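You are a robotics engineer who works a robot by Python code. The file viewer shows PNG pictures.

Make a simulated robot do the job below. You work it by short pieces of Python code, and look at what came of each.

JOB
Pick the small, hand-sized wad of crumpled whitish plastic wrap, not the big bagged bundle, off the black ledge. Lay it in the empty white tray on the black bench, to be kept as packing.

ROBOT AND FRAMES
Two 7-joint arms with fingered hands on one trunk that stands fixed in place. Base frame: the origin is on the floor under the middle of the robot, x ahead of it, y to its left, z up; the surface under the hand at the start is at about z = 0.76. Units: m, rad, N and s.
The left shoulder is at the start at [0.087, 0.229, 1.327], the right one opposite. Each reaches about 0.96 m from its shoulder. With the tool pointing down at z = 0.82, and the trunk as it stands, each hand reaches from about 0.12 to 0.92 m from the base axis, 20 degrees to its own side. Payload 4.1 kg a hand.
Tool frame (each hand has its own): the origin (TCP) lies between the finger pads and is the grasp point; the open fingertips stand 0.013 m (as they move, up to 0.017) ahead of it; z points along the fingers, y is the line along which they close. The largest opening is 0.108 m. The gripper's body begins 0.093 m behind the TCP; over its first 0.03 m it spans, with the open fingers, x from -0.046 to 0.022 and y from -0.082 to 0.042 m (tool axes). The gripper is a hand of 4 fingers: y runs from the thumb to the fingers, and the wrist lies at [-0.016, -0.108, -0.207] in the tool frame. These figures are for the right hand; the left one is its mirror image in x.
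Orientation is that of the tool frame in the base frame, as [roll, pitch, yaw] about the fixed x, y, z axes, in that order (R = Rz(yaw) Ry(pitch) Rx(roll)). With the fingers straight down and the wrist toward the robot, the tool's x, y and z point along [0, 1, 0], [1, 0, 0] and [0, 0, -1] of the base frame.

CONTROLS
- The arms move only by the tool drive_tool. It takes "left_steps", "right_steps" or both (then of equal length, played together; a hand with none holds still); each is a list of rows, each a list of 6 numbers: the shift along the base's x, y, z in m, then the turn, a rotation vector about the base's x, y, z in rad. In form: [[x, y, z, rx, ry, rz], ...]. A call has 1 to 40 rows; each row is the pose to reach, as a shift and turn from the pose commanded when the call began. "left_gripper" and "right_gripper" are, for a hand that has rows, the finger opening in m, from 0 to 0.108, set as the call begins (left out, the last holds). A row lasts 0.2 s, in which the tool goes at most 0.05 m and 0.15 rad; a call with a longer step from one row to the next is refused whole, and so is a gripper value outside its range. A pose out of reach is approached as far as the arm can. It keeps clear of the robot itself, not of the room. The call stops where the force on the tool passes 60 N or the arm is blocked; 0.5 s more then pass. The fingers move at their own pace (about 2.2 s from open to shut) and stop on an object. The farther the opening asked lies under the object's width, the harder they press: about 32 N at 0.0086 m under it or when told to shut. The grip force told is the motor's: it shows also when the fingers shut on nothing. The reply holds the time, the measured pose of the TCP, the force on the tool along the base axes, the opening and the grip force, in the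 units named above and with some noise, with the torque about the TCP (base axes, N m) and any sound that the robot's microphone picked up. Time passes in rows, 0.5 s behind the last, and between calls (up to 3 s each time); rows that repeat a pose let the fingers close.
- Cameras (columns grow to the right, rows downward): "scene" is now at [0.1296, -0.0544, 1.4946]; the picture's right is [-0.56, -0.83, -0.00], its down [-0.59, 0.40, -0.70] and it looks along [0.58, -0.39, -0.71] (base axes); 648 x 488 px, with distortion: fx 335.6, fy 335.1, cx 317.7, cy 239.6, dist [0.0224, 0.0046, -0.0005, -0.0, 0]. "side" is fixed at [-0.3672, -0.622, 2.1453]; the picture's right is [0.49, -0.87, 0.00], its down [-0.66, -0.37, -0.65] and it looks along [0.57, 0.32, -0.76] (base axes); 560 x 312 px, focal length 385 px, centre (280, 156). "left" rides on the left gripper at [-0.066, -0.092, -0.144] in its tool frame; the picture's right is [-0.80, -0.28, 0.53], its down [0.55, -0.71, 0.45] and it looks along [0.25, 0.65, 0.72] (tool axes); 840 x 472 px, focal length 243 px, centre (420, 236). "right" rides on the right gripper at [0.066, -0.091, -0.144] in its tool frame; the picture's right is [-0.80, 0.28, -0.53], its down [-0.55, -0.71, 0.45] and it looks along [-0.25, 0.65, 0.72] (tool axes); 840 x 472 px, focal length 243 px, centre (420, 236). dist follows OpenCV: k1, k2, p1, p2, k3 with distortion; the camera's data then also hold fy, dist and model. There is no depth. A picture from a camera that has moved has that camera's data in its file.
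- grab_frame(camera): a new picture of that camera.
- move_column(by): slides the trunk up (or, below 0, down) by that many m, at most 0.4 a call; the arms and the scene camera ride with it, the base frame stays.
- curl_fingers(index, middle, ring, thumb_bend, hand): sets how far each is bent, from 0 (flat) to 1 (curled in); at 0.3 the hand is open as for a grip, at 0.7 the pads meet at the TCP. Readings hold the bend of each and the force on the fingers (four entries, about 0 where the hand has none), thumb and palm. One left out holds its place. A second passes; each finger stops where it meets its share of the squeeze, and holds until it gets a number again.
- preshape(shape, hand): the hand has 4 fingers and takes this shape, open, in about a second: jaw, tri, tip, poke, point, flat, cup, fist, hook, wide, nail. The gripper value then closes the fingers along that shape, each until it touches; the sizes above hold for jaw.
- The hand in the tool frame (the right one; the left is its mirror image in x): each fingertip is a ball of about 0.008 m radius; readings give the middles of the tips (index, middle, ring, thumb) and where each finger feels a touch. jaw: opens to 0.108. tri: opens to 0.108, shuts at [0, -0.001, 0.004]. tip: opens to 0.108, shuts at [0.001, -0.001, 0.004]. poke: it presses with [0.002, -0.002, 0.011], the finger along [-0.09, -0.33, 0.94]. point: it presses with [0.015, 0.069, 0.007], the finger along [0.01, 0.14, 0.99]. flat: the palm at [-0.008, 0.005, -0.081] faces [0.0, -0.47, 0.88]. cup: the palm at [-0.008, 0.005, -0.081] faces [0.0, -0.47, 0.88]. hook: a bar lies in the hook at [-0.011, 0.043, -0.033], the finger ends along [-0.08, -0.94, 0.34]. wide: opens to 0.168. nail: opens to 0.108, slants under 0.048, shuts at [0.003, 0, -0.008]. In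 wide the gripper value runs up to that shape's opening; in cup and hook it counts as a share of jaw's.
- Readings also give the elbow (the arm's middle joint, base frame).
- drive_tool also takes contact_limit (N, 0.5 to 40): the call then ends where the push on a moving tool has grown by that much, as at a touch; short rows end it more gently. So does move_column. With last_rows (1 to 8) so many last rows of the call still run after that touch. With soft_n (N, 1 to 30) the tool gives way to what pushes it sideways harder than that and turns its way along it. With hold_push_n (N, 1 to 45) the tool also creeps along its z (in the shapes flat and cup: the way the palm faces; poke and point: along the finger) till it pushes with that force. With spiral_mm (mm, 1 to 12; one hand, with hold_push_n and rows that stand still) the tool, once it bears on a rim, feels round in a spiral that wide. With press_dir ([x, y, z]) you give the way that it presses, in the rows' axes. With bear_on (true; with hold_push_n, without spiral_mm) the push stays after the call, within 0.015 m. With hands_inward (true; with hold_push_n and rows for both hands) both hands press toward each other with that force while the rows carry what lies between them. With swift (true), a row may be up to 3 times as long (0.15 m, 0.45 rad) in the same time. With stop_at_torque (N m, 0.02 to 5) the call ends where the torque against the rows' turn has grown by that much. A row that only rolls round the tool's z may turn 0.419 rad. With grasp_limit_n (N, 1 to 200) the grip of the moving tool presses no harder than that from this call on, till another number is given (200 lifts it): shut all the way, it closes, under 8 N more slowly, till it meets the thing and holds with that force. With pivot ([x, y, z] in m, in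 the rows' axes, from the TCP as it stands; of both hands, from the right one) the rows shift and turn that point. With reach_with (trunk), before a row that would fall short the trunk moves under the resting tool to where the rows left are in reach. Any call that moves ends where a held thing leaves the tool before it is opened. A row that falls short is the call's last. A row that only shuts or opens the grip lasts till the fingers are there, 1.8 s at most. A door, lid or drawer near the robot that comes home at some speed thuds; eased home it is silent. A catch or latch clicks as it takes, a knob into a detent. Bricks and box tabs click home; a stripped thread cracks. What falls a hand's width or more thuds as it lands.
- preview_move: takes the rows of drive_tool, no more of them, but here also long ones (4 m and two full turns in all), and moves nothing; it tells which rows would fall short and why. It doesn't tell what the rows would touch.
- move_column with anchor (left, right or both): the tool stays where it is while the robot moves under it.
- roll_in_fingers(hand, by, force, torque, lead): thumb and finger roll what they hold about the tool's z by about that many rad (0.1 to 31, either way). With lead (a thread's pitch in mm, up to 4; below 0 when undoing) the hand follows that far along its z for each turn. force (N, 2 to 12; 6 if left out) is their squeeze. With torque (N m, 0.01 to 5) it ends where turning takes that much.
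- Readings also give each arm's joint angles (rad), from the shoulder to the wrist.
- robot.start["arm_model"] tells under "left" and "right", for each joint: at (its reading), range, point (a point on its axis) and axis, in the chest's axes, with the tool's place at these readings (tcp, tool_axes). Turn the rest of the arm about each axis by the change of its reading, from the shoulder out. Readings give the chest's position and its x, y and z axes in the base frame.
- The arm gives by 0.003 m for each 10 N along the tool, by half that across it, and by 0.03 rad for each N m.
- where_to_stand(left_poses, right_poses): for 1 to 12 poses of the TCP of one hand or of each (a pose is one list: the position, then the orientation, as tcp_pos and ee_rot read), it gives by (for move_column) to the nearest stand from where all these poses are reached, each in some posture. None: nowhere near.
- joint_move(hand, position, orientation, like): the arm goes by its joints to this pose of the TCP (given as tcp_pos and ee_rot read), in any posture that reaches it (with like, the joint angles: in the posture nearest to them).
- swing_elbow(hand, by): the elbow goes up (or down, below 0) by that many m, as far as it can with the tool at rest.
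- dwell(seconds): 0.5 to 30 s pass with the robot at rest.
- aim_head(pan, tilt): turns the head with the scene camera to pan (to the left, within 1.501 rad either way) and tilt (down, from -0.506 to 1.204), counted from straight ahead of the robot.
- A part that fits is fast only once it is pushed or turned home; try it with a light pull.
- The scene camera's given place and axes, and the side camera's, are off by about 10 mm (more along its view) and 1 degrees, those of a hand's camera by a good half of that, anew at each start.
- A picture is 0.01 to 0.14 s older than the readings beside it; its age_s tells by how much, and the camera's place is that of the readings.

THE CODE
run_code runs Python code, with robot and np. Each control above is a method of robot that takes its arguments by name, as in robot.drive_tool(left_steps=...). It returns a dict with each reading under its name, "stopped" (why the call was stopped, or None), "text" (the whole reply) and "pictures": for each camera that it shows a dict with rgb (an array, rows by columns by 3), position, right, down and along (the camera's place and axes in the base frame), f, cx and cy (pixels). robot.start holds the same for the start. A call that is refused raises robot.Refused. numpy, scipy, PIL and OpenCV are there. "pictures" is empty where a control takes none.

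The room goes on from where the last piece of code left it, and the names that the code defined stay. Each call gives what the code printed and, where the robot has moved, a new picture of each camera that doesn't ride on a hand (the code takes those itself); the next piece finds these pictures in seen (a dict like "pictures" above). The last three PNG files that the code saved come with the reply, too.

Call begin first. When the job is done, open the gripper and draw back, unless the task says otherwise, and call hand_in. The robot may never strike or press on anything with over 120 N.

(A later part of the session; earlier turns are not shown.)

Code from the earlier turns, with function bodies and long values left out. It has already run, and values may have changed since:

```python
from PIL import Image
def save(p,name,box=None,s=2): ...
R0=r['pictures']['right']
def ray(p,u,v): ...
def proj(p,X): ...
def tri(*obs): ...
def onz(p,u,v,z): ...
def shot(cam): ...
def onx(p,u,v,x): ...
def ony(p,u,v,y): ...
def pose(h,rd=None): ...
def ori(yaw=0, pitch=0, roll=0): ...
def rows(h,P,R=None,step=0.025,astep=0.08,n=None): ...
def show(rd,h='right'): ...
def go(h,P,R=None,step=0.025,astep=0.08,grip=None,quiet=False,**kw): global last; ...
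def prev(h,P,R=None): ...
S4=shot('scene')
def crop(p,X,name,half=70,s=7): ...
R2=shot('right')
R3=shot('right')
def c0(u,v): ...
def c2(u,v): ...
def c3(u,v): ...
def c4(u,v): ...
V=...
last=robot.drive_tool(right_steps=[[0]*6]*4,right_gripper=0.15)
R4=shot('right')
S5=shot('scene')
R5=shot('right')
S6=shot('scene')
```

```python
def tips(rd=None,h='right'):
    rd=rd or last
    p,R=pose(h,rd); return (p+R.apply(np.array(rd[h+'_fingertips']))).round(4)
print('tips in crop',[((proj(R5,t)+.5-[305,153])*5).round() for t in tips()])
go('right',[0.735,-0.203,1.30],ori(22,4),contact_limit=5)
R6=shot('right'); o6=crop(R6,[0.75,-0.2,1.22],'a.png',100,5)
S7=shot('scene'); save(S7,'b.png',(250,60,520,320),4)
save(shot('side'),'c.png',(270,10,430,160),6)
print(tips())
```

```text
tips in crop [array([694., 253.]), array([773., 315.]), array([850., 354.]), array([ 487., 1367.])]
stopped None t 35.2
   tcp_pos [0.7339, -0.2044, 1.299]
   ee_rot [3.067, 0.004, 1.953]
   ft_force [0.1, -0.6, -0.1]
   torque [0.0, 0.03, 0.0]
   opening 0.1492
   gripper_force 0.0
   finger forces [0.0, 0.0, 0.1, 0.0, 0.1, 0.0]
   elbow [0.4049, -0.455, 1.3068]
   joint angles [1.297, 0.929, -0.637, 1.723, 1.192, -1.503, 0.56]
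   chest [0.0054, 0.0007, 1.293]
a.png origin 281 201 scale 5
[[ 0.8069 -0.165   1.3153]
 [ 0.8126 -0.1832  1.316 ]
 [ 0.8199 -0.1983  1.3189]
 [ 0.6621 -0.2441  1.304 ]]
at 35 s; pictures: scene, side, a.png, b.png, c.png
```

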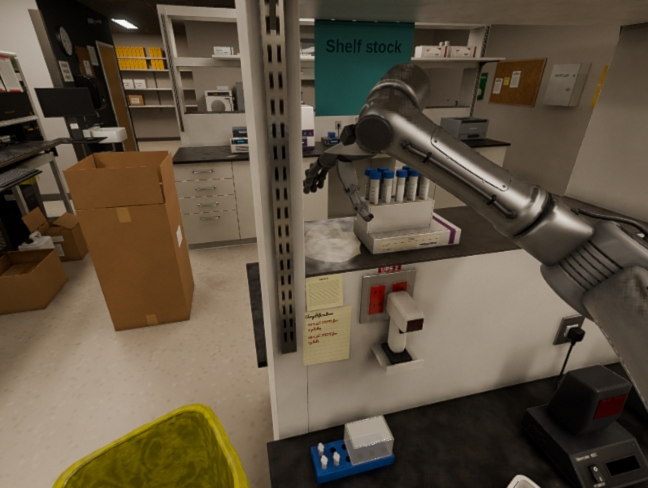

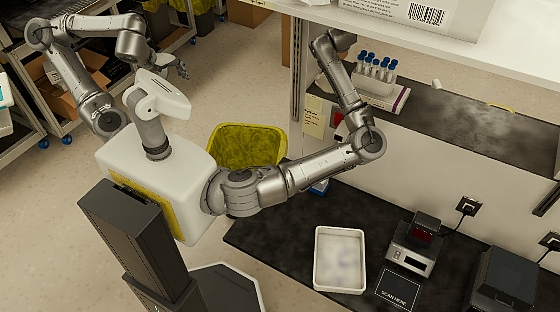

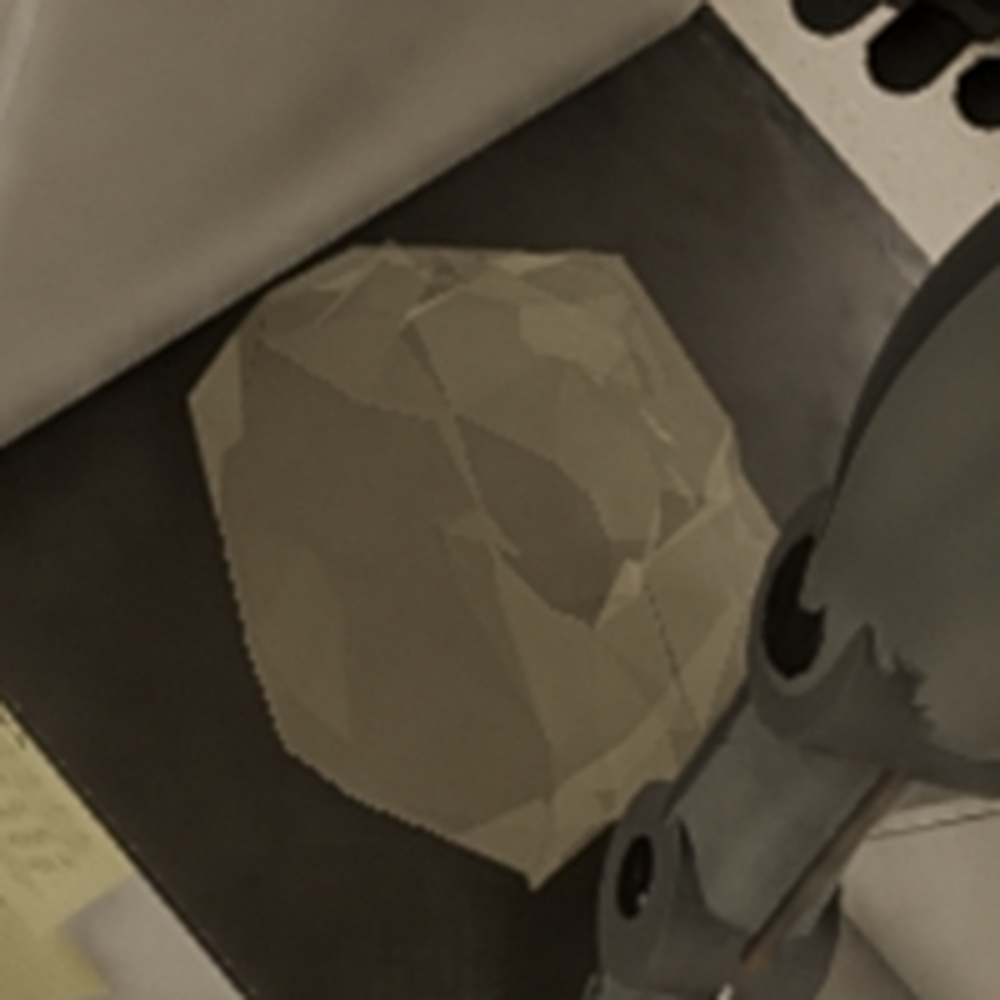

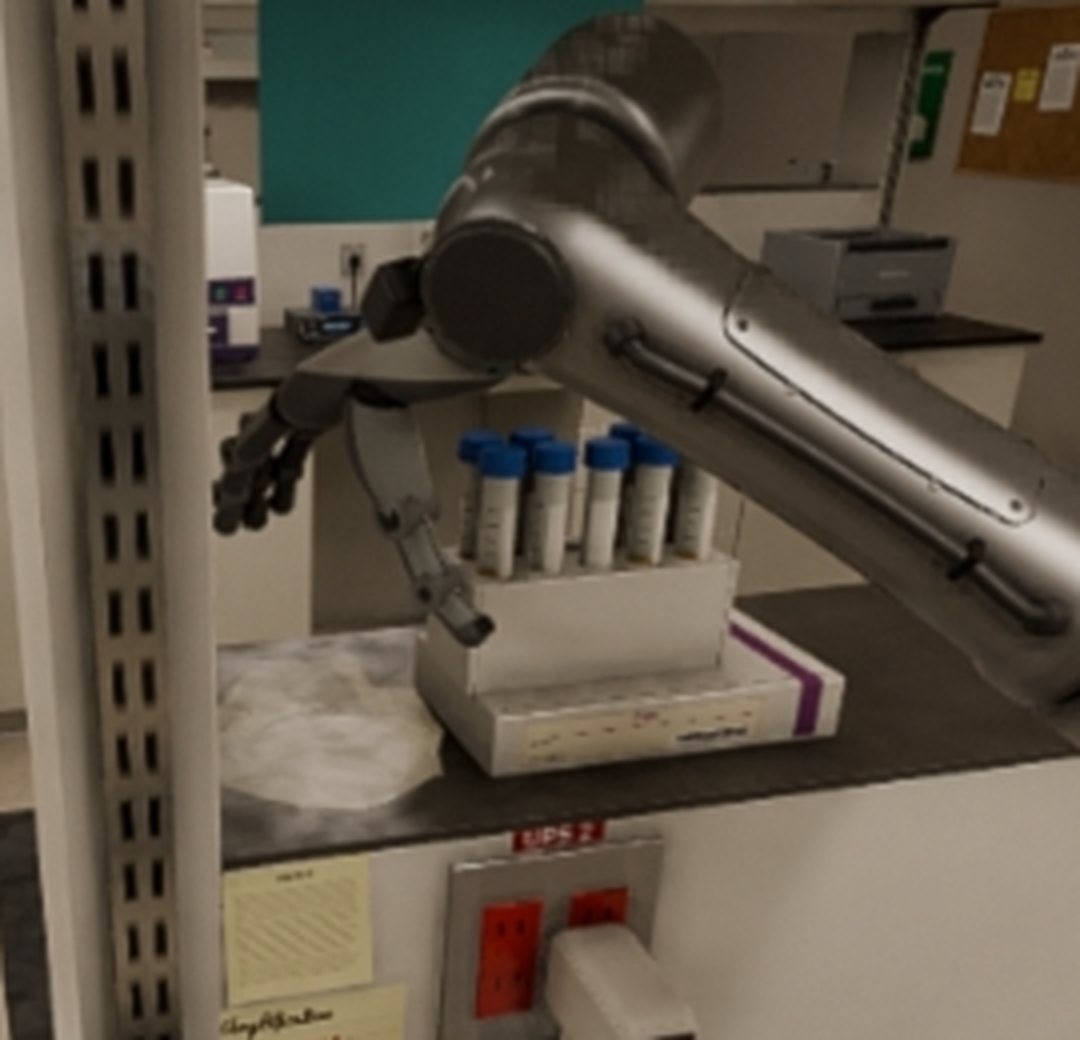

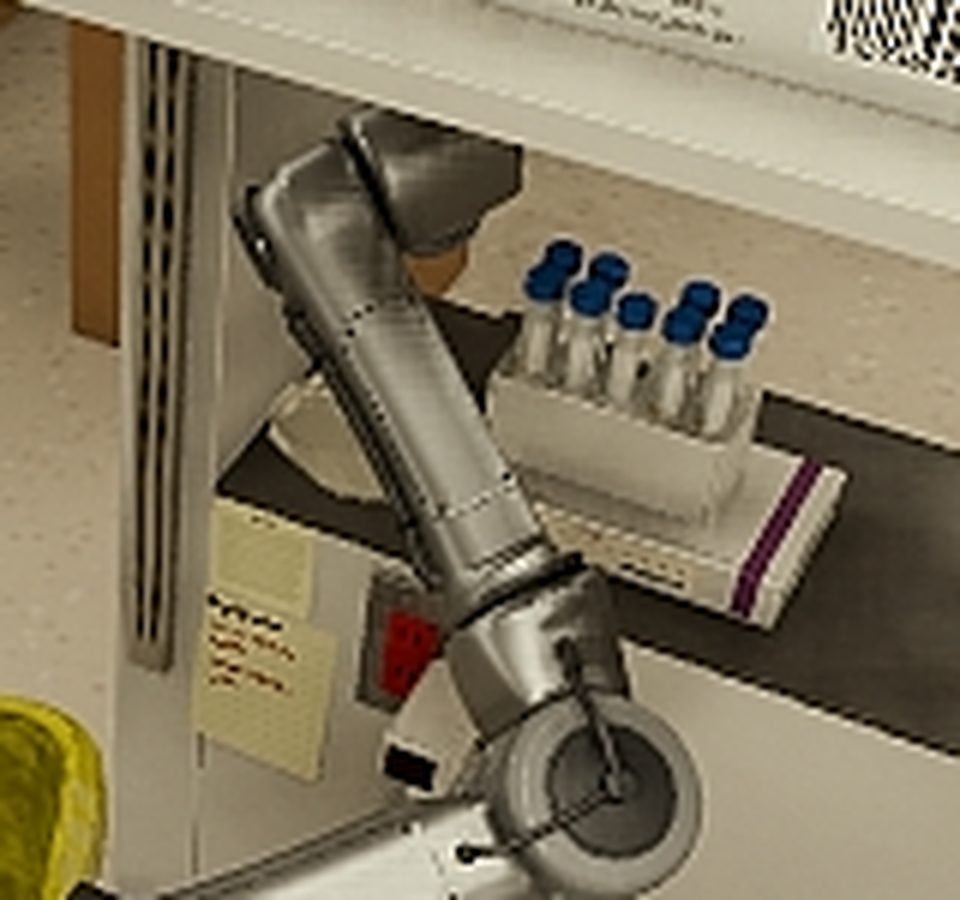

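```python
def c5(u,v): return (R5,305+u/5-.5,153+v/5-.5)
def c6(u,v): return (R6,281+u/5-.5,201+v/5-.5)
V={'A':[c2(230,378),c3(195,390),c5(254,395),c6(187,400)],
'B':[c2(593,742),c3(585,805),c5(538,780),c6(533,890)],
'D':[c2(738,590),c3(765,575),c5(724,570),c6(778,530)],
'E':[c2(685,430),c3(705,425),c5(678,440),c6(730,420)],
'F':[c2(545,320),c3(568,290),c5(584,314),c6(622,256)],
'I':[c2(602,530),c3(607,562),c5(578,570),c6(595,626)],
'J':[c3(335,680),c5(338,655),c6(288,750)],
'K':[c3(528,488),c5(517,500),c6(520,553)],
'L':[c3(250,440),c5(294,432),c6(242,440)],
'M':[c3(478,745),c5(440,722),c6(450,840)],
'ledgeBL':[c2(512,238),c3(565,148),c5(610,170),c6(705,5)],
'ledgeFL':[c2(25,440),c5(30,470)]}
W={}
for k,o in V.items():
    X,e=tri(*o); W[k]=X; print(k,X,e)
print('front edge',[onz(*c6(u,v),1.207) for u,v in [(225,545),(260,690),(288,750),(350,797),(450,845)]])
print('ledge front', onz(*c6(10,705),1.204),onz(*c6(240,990),1.204))
from PIL import ImageDraw
def overlay(p,X0,pts,name,half=100,s=5):
    u0,v0=crop(p,X0,name,half,s); im=Image.open(name); d=ImageDraw.Draw(im)
    for X in pts:
        u,v=(proj(p,X)+.5-[u0,v0])*s; rr=0.008*p['f']/((X-p['position'])@p['along'])*s
        d.ellipse([u-rr,v-rr,u+rr,v+rr],outline='red',width=2)
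    im.save(name)
T=np.array([0.75,-0.198,1.21]); Rg=ori(22,4)
tp=T+Rg.apply(np.array(last['right_fingertips'])); print(tp)
overlay(R6,[0.75,-0.2,1.22],tp,'a.png',120,4)
```

```text
A [ 0.7148 -0.1447  1.217 ] [0.0012, 0.0007, 0.0008, 0.0016]
B [ 0.7102 -0.254   1.21  ] [0.0004, 0.0011, 0.0013, 0.0008]
D [ 0.8082 -0.2544  1.2129] [0.0038, 0.0011, 0.0012, 0.004]
E [ 0.788 -0.219  1.246] [0.0027, 0.002, 0.0028, 0.0011]
F [ 0.7989 -0.1758  1.2407] [0.0004, 0.001, 0.0014, 0.0009]
I [ 0.7373 -0.2248  1.237 ] [0.0005, 0.0012, 0.0018, 0.0014]
J [ 0.6945 -0.2038  1.2056] [0.0009, 0.0019, 0.0022]
K [ 0.7328 -0.2043  1.2409] [0.0011, 0.0026, 0.0022]
L [ 0.7212 -0.1566  1.2112] [0.0009, 0.0018, 0.0009]
M [ 0.7019 -0.232   1.2109] [0.0012, 0.0043, 0.0052]
ledgeBL [ 0.9361 -0.127   1.1976] [0.0018, 0.0011, 0.0043, 0.0039]
ledgeFL [ 0.6677 -0.1317  1.2044] [0.0001, 0.0001]
front edge [array([ 0.7082, -0.1709,  1.207 ]), array([ 0.6971, -0.1948,  1.207 ]), array([ 0.6944, -0.2058,  1.207 ]), array([ 0.6974, -0.2194,  1.207 ]), array([ 0.7052, -0.2385,  1.207 ])]
ledge front [ 0.6679 -0.1695  1.204 ] [ 0.6677 -0.2279  1.204 ]
[[ 0.82299522 -0.15847764  1.22599284]
 [ 0.82881004 -0.17672832  1.22659348]
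 [ 0.83609374 -0.19179704  1.22937759]
 [ 0.67833812 -0.23784648  1.21533688]]
a.png origin 261 181 scale 4
at 35 s; pictures: a.png
```

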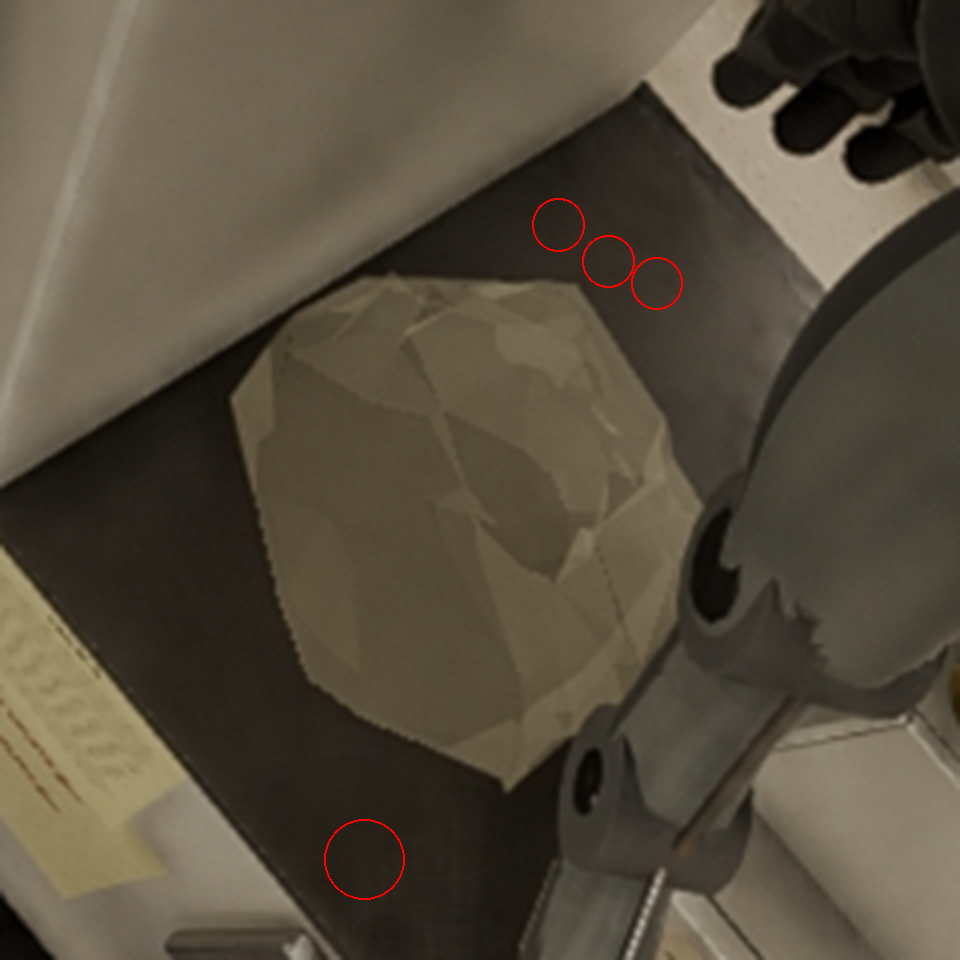

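```python
Rg=ori(16,1)
go('right',[0.757,-0.199,1.285],Rg,contact_limit=4,quiet=True); print(last['stopped'],tips())
go('right',[0.757,-0.199,1.235],Rg,step=0.01,contact_limit=3); print(tips())
R7=shot('right'); overlay(R7,[0.75,-0.2,1.22],tips(),'a.png',150,3)
S8=shot('scene'); save(S8,'b.png',(270,110,450,300),5)
```

```text
None [[ 0.8346 -0.1652  1.2966]
 [ 0.8386 -0.1839  1.2973]
 [ 0.8445 -0.1996  1.3   ]
 [ 0.6823 -0.2297  1.2958]]
stopped None t 39.8
   tcp_pos [0.7576, -0.2031, 1.2353]
   ee_rot [3.12, 0.0, 1.853]
   ft_force [-0.5, -0.4, -0.2]
   torque [0.0, 0.0, -0.01]
   opening 0.1492
   gripper_force 0.0
   finger forces [0.0, 0.1, 0.0, 0.0, 0.0, 0.1]
   elbow [0.4134, -0.4409, 1.2784]
   joint angles [1.241, 0.869, -0.707, 1.667, 1.086, -1.473, 0.63]
   chest [0.0054, 0.0006, 1.293]
[[ 0.8349 -0.171   1.2473]
 [ 0.8388 -0.1897  1.248 ]
 [ 0.8447 -0.2054  1.2507]
 [ 0.6826 -0.2354  1.2446]]
a.png origin 254 147 scale 3
at 40 s; pictures: scene, side, a.png, b.png
```

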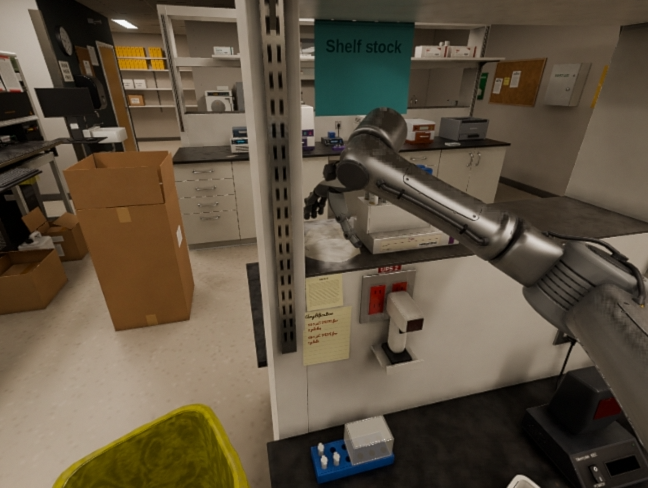

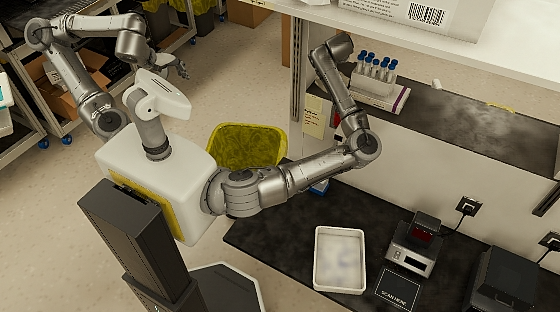

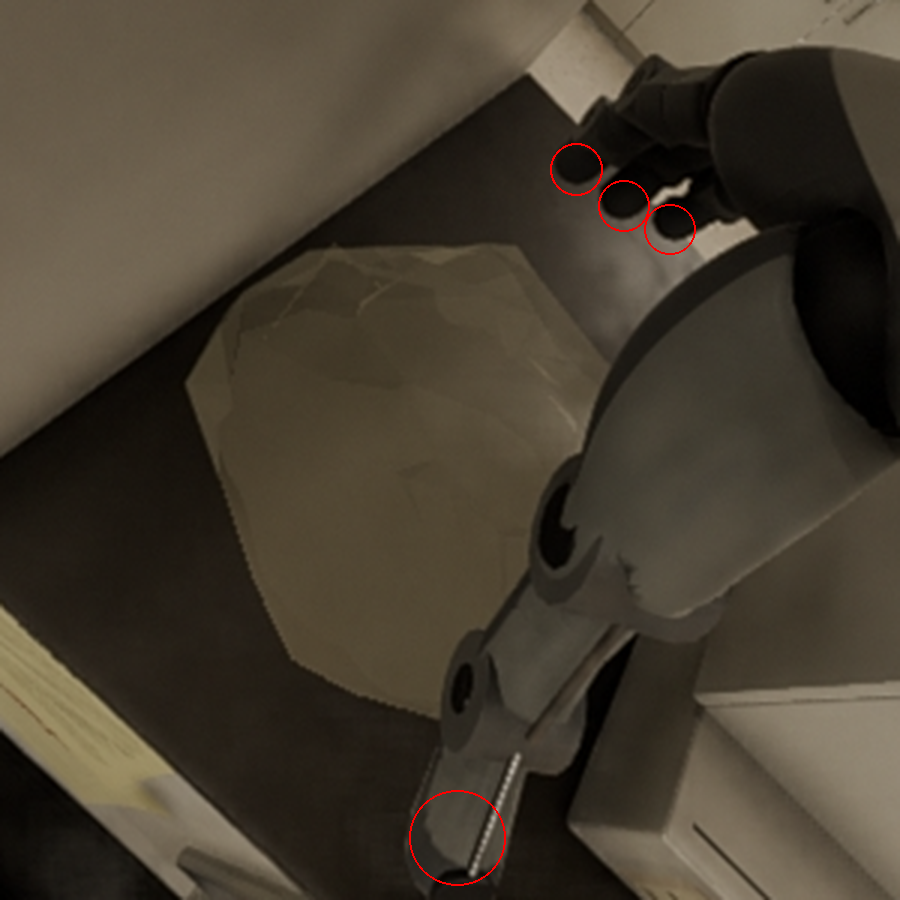

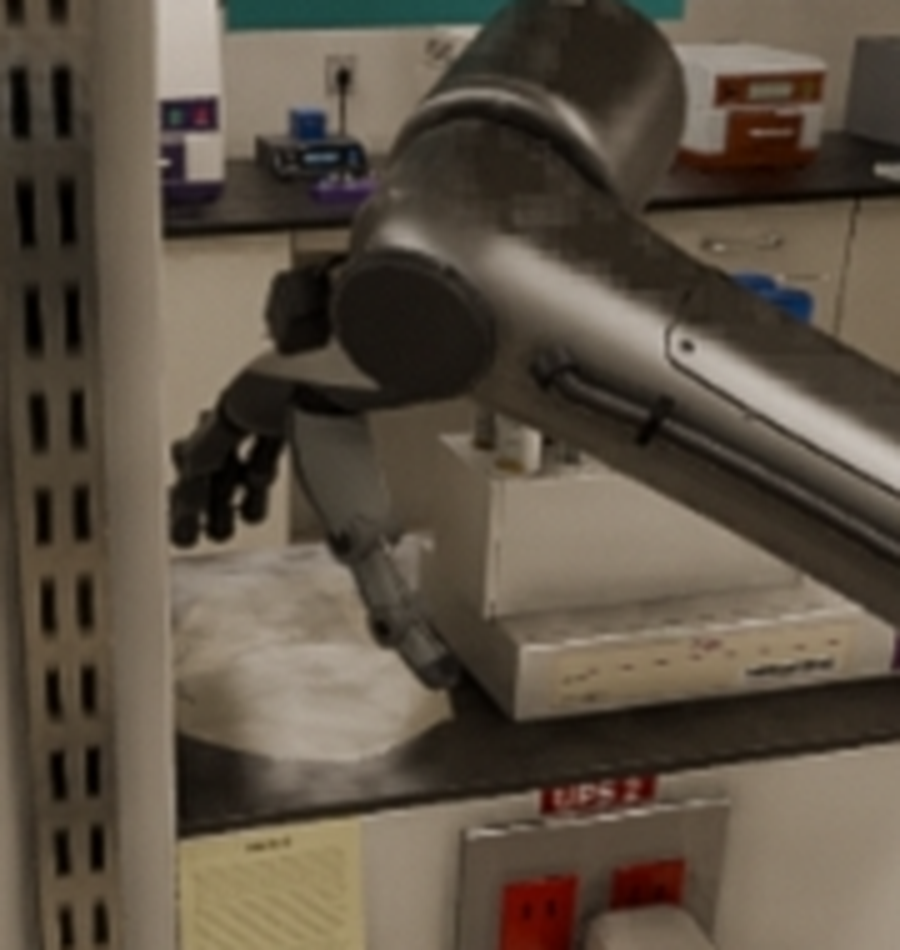

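```python
def rel(d,rv=(0,0,0),n=None,step=0.005,h='right',grip=None,hold=0,quiet=False,**kw):
    global last
    d=np.array(d,float); rv=np.array(rv,float)
    n=n or max(1,int(np.ceil(max(np.linalg.norm(d)/step,np.linalg.norm(rv)/0.05))))
    rw=[list(map(float,np.r_[d,rv]*(i+1)/n)) for i in range(n)]
    rw+= [rw[-1]]*hold
    a={h+'_steps':rw}
    if grip is not None: a[h+'_gripper']=grip
    last=robot.drive_tool(**a,**kw)
    if not quiet: show(last,h); print(tips())
    return last
rel([0,0.003,-0.015],contact_limit=3,quiet=True); print(last['stopped'])
rel([0,0,-0.03],step=0.002,contact_limit=2.5)
print(last['text'])
R8=shot('right'); overlay(R8,[0.75,-0.2,1.22],tips(),'a.png',150,3)
S9=shot('scene'); save(S9,'b.png',(270,110,450,300),5)
```

```text
None
stopped stopped in row 14 (right hand): the force on the tool changed by as much as was asked; the commanded pose now lies on the row's line, as far along as the tool got t 44.8
   tcp_pos [0.7569, -0.1982, 1.1969]
   ee_rot [3.124, -0.001, 1.853]
   ft_force [0.9, 0.7, 0.5]
   torque [-0.02, 0.09, 0.01]
   opening 0.1489
   gripper_force 0.1
   finger forces [0.0, 0.0, 0.1, 0.1, 1.1, 0.0]
   elbow [0.411, -0.4407, 1.2577]
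   joint angles [1.178, 0.855, -0.724, 1.693, 1.037, -1.435, 0.649]
   chest [0.0052, 0.0006, 1.293]
[[ 0.8342 -0.1661  1.2086]
 [ 0.8382 -0.1848  1.2092]
 [ 0.844  -0.2005  1.2119]
 [ 0.6803 -0.2304  1.2069]]
time_s: 44.8
left_tcp_pos: [0.3578, 0.2237, 1.3031]
left_ee_rot: [-3.14, 0.001, 1.57]
left_ft_force: [0.5, -0.6, 0.4]
left_torque: [0.0, -0.02, -0.01]
left_opening: 0.1075
left_gripper_force: 0.0
left_shape: jaw
left_bend: [0.3, 0.3, 0.3, 0.3]
left_finger forces: [0.0, 0.0, 0.0, 0.0, 0.0, 0.0]
left_fingertips: [[-0.0094, 0.0609, 0.0039], [0.0103, 0.0613, 0.0042], [0.0286, 0.0621, 0.0001], [0.0071, -0.0611, 0.002]]
left_joint angles: [1.831, 1.625, -0.965, 2.44, -1.367, 1.566, -1.852]
left_elbow: [0.2024, 0.5653, 1.4731]
right_tcp_pos: [0.7569, -0.1982, 1.1969]
right_ee_rot: [3.124, -0.001, 1.853]
right_ft_force: [0.9, 0.7, 0.5]
right_torque: [-0.02, 0.09, 0.01]
right_opening: 0.1489
right_gripper_force: 0.1
right_shape: wide
right_bend: [0.19, 0.2, 0.17, 0.0]
right_finger forces: [0.0, 0.0, 0.1, 0.1, 1.1, 0.0]
right_fingertips: [[0.0093, 0.0834, -0.0102], [-0.0098, 0.082, -0.0109], [-0.0265, 0.0833, -0.0136], [-0.0096, -0.0824, -0.0115]]
right_touch: [-, -, -, [-0.0104, -0.0829, -0.004]]
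right_joint angles: [1.178, 0.855, -0.724, 1.693, 1.037, -1.435, 0.649]
right_elbow: [0.411, -0.4407, 1.2577]
right joints allow a turn about the tool's z of: [2.443, -1.571]
trunk travel left (down, up): [-0.799, 0.141]
chest position: [0.0052, 0.0006, 1.293]
chest axes: [[1.0, 0.0, -0.0036], [0.0, 1.0, -0.0004], [0.0036, 0.0004, 1.0]]
head pan, tilt: [-0.25, 0.45]
stopped in row 14 (right hand): the force on the tool changed by as much as was asked; the commanded pose now lies on the row's line, as far along as the tool got
a.png origin 285 133 scale 3
at 45 s; pictures: scene, side, a.png, b.png
```

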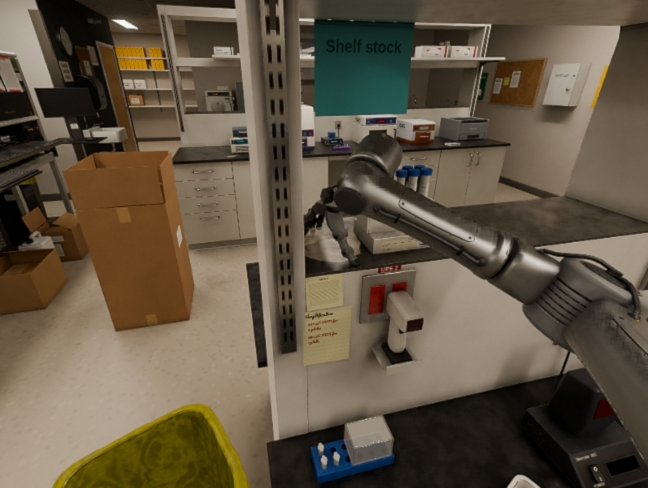

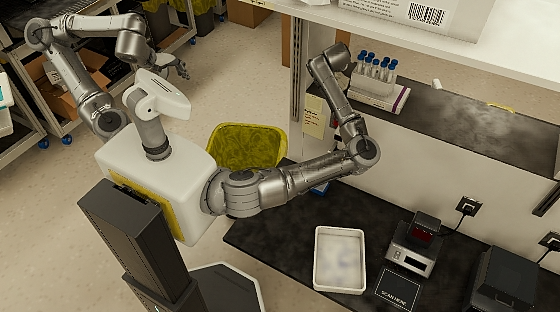

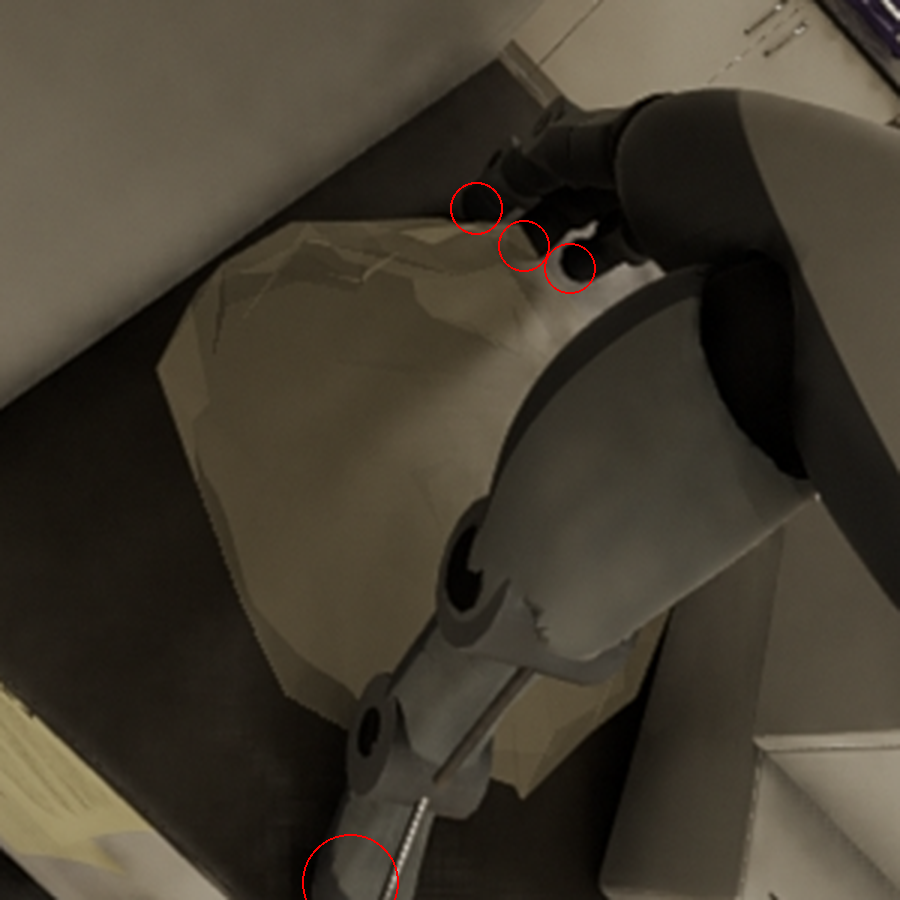

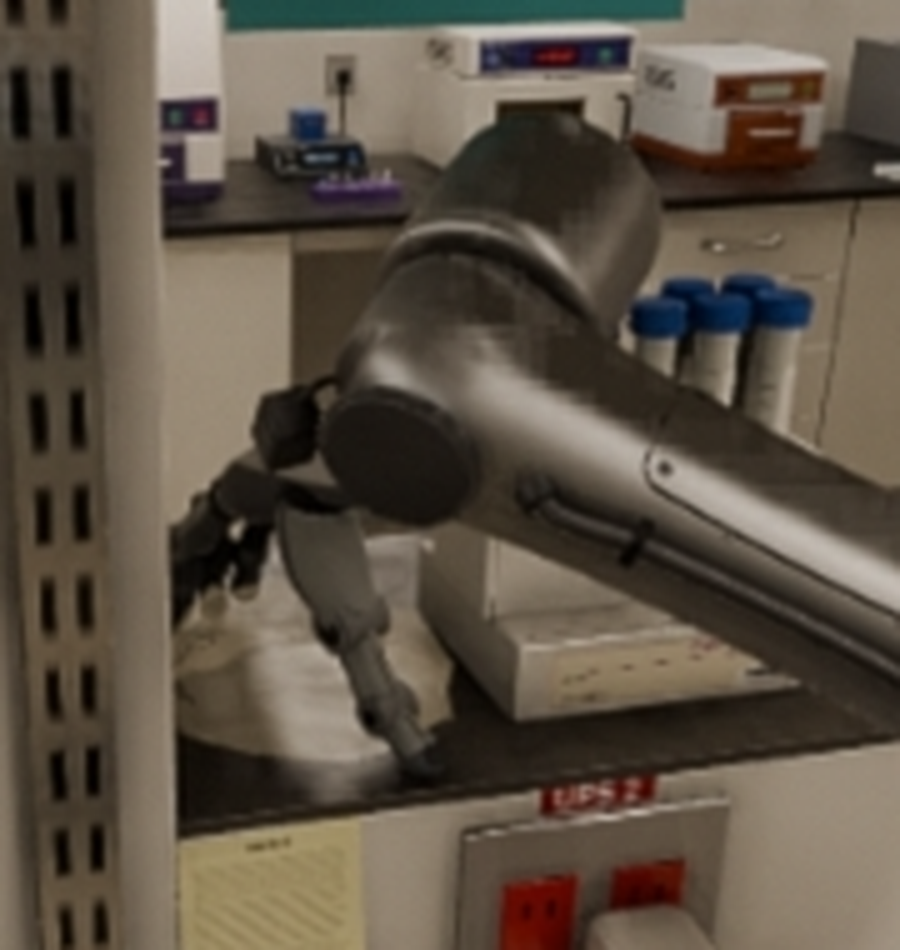

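```python
def pics(X=None):
    global Rl,Sl
    Rl=shot('right'); save(Rl,'a.png',(240,100,620,472),2.6)
    Sl=shot('scene'); u,v=proj(Sl,pose('right')[0]); save(Sl,'b.png',(int(u-80),int(v-90),int(u+100),int(v+70)),5)
rel([-0.002,0,0.017],quiet=True)
rel([0,0,0],n=3,grip=0.125,grasp_limit_n=6); print(last['right_touch'] if 'right_touch' in last else '')
rel([0,0,0],n=10,grip=0.06,grasp_limit_n=6); print(last.get('right_touch'),last['right_fingertips'])
pics()
```

```text
stopped None t 48.0
   tcp_pos [0.7551, -0.1996, 1.214]
   ee_rot [3.119, -0.002, 1.854]
   ft_force [-0.4, 0.2, 0.0]
   torque [0.01, 0.04, 0.06]
   opening 0.1253
   gripper_force 0.0
   finger forces [0.1, 0.0, 0.0, 0.0, 0.0, 0.1]
   elbow [0.4132, -0.4436, 1.2651]
   joint angles [1.199, 0.862, -0.714, 1.696, 1.054, -1.456, 0.649]
   chest [0.0053, 0.0006, 1.293]
[[ 0.8197 -0.1715  1.2166]
 [ 0.8249 -0.1891  1.2168]
 [ 0.8308 -0.2055  1.2208]
 [ 0.6912 -0.2271  1.2153]]

stopped None t 50.9
   tcp_pos [0.7551, -0.1996, 1.214]
   ee_rot [3.119, -0.002, 1.854]
   ft_force [0.1, 0.1, 0.4]
   torque [0.01, 0.0, 0.02]
   opening 0.0682
   gripper_force 6.1
   finger forces [0.0, 0.1, 0.0, 0.1, 0.0, 0.1]
   elbow [0.4132, -0.4436, 1.2651]
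   joint angles [1.199, 0.862, -0.714, 1.696, 1.054, -1.456, 0.649]
   chest [0.0053, 0.0006, 1.293]
[[ 0.7905 -0.179   1.2114]
 [ 0.7962 -0.198   1.2111]
 [ 0.7982 -0.2158  1.215 ]
 [ 0.7142 -0.2165  1.2098]]
None [[0.0099, 0.0397, 0.0035], [-0.0099, 0.0398, 0.0038], [-0.0276, 0.0369, -0.0002], [-0.0048, -0.0441, 0.0032]]
at 51 s; pictures: scene, side, a.png, b.png
```

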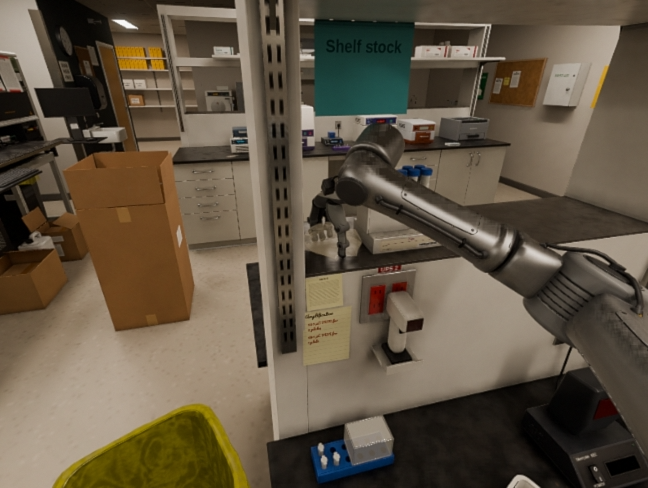

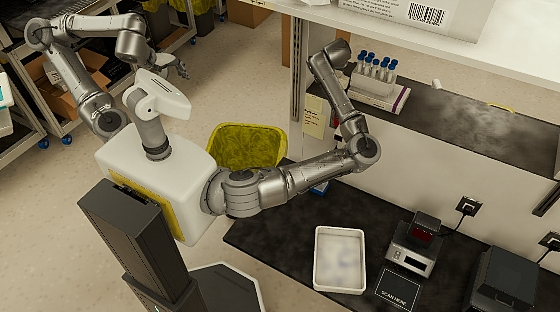

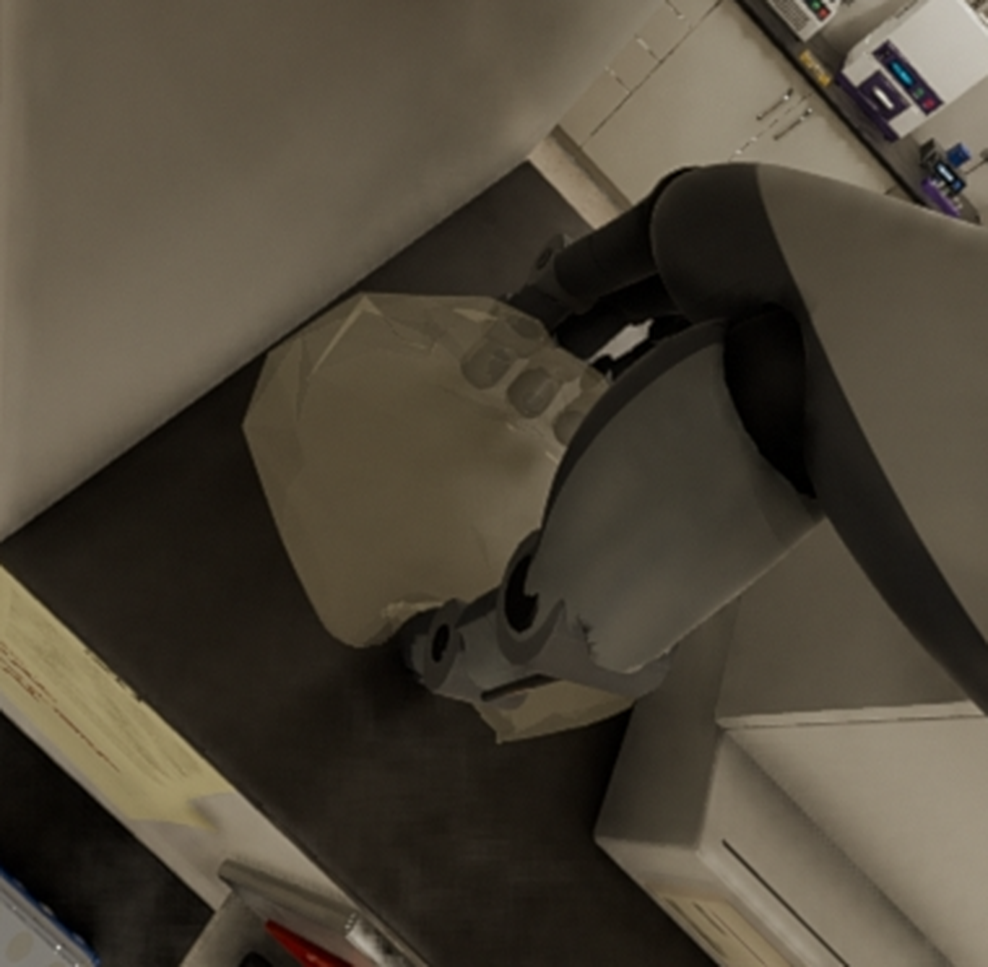

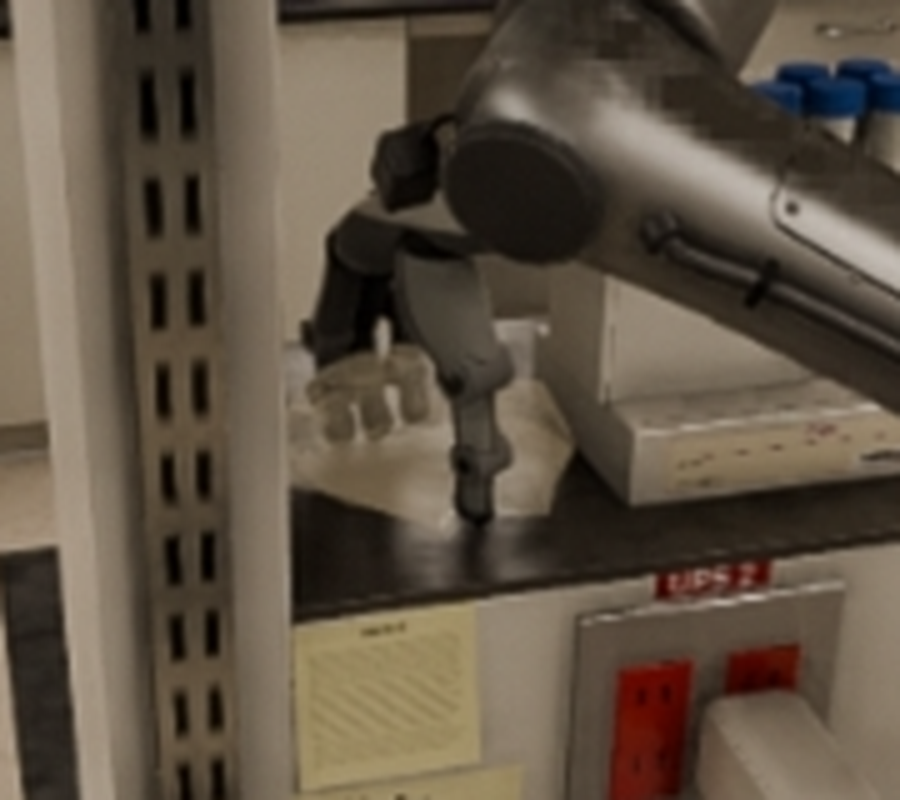

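```python
last=robot.dwell(seconds=1); print(last['right_opening'],last['right_gripper_force'],last['right_finger forces'],last['right_ft_force'])
rel([0,0,0],n=10,grip=0.04,grasp_limit_n=8); print(last.get('right_touch'),last['right_fingertips'])
pics()
```

```text
0.0645 6.2 [0.1, 0.0, 0.1, 0.1, 0.4, 0.0] [-0.2, 0.6, 0.1]
stopped None t 54.4
   tcp_pos [0.755, -0.1996, 1.214]
   ee_rot [3.119, -0.002, 1.854]
   ft_force [-0.2, 0.1, -0.3]
   torque [0.0, 0.03, -0.01]
   opening 0.0415
   gripper_force 5.6
   finger forces [0.0, 0.0, 0.0, 0.1, 0.1, 0.0]
   elbow [0.4132, -0.4436, 1.2651]
   joint angles [1.199, 0.862, -0.714, 1.696, 1.054, -1.456, 0.649]
   chest [0.0053, 0.0006, 1.293]
[[ 0.7771 -0.183   1.2109]
 [ 0.7822 -0.2018  1.2107]
 [ 0.7865 -0.2197  1.2137]
 [ 0.7279 -0.21    1.2116]]
None [[0.0097, 0.0258, 0.0037], [-0.0097, 0.0254, 0.0039], [-0.0281, 0.0246, 0.0008], [-0.0024, -0.029, 0.0017]]
at 54 s; pictures: scene, side, a.png, b.png
```

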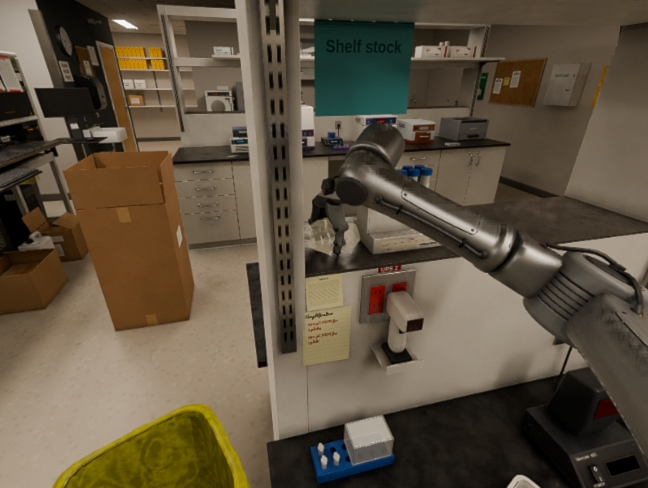

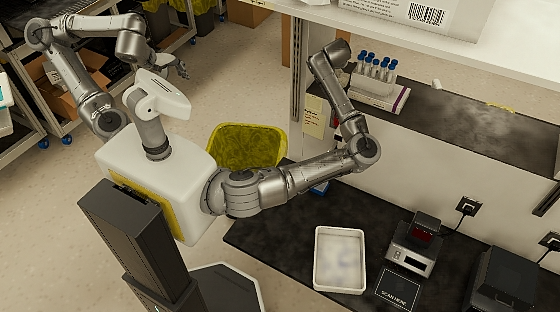

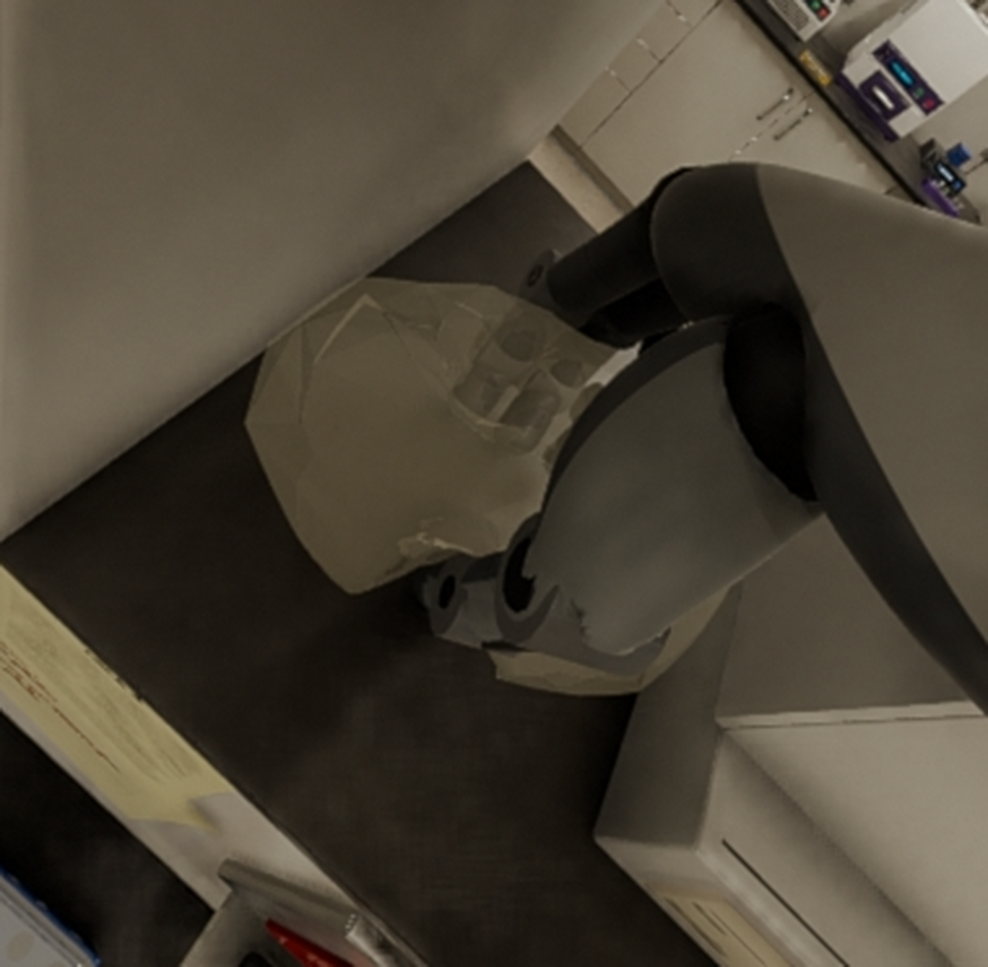

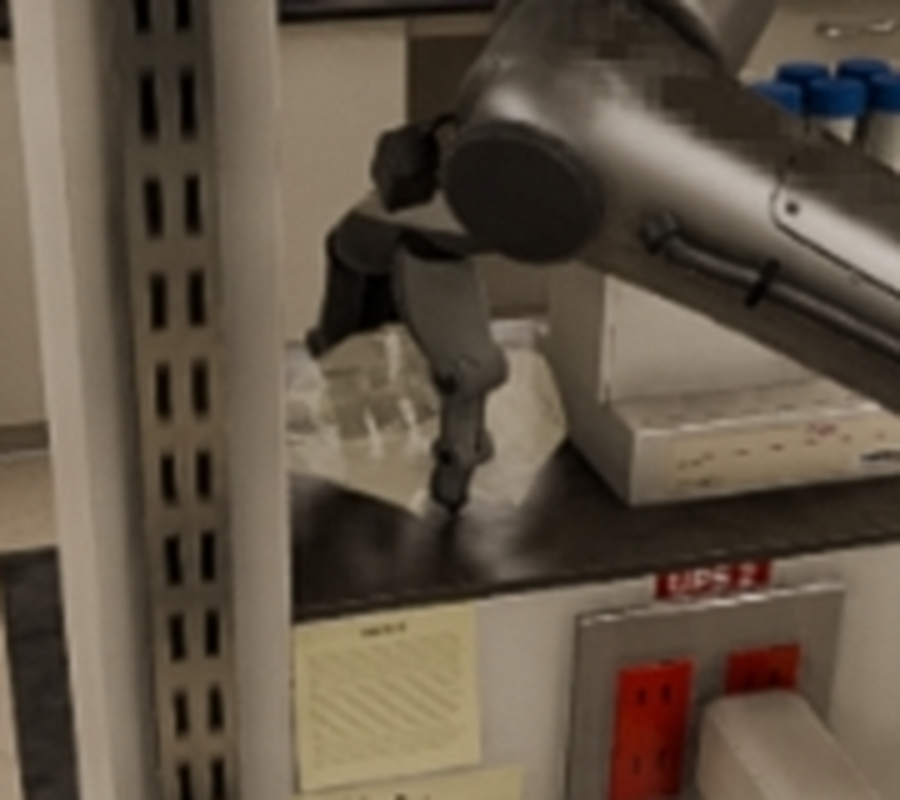

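```python
rel([0,0,0],n=8,grip=0.022,grasp_limit_n=8); print(last.get('right_touch'),last['right_fingertips'])
Ra=shot('right'); save(Ra,'c.png',(240,100,620,472),2.6)
rel([0,0,0.025],step=0.004,hold=2); print(last.get('right_touch'))
pics()
```

```text
stopped None t 56.5
   tcp_pos [0.755, -0.1996, 1.214]
   ee_rot [3.119, -0.002, 1.854]
   ft_force [-0.9, 0.4, -0.4]
   torque [0.01, 0.01, -0.03]
   opening 0.0347
   gripper_force 8.4
   finger forces [0.0, 0.0, 0.0, 0.1, 0.2, 0.0]
   elbow [0.4132, -0.4436, 1.2651]
   joint angles [1.201, 0.862, -0.714, 1.696, 1.054, -1.456, 0.649]
   chest [0.0053, 0.0006, 1.293]
[[ 0.7753 -0.184   1.2103]
 [ 0.7787 -0.2033  1.2114]
 [ 0.7823 -0.2209  1.213 ]
 [ 0.7292 -0.2092  1.2105]]
None [[0.0093, 0.0238, 0.0043], [-0.0102, 0.0217, 0.0031], [-0.0281, 0.0202, 0.0014], [-0.002, -0.0275, 0.0029]]
stopped None t 58.8
   tcp_pos [0.7553, -0.197, 1.2391]
   ee_rot [3.119, -0.002, 1.854]
   ft_force [0.3, 0.4, 0.6]
   torque [0.0, 0.03, -0.01]
   opening 0.0328
   gripper_force 8.5
   finger forces [0.0, 0.1, 0.0, 0.0, 0.0, 0.0]
   elbow [0.416, -0.4374, 1.28]
   joint angles [1.244, 0.862, -0.7, 1.676, 1.084, -1.489, 0.641]
   chest [0.0054, 0.0006, 1.293]
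[[ 0.774  -0.1821  1.2362]
 [ 0.7776 -0.2013  1.2368]
 [ 0.7808 -0.2174  1.2379]
 [ 0.7305 -0.2061  1.2367]]
None
at 59 s; pictures: scene, side, c.png, a.png, b.png
```

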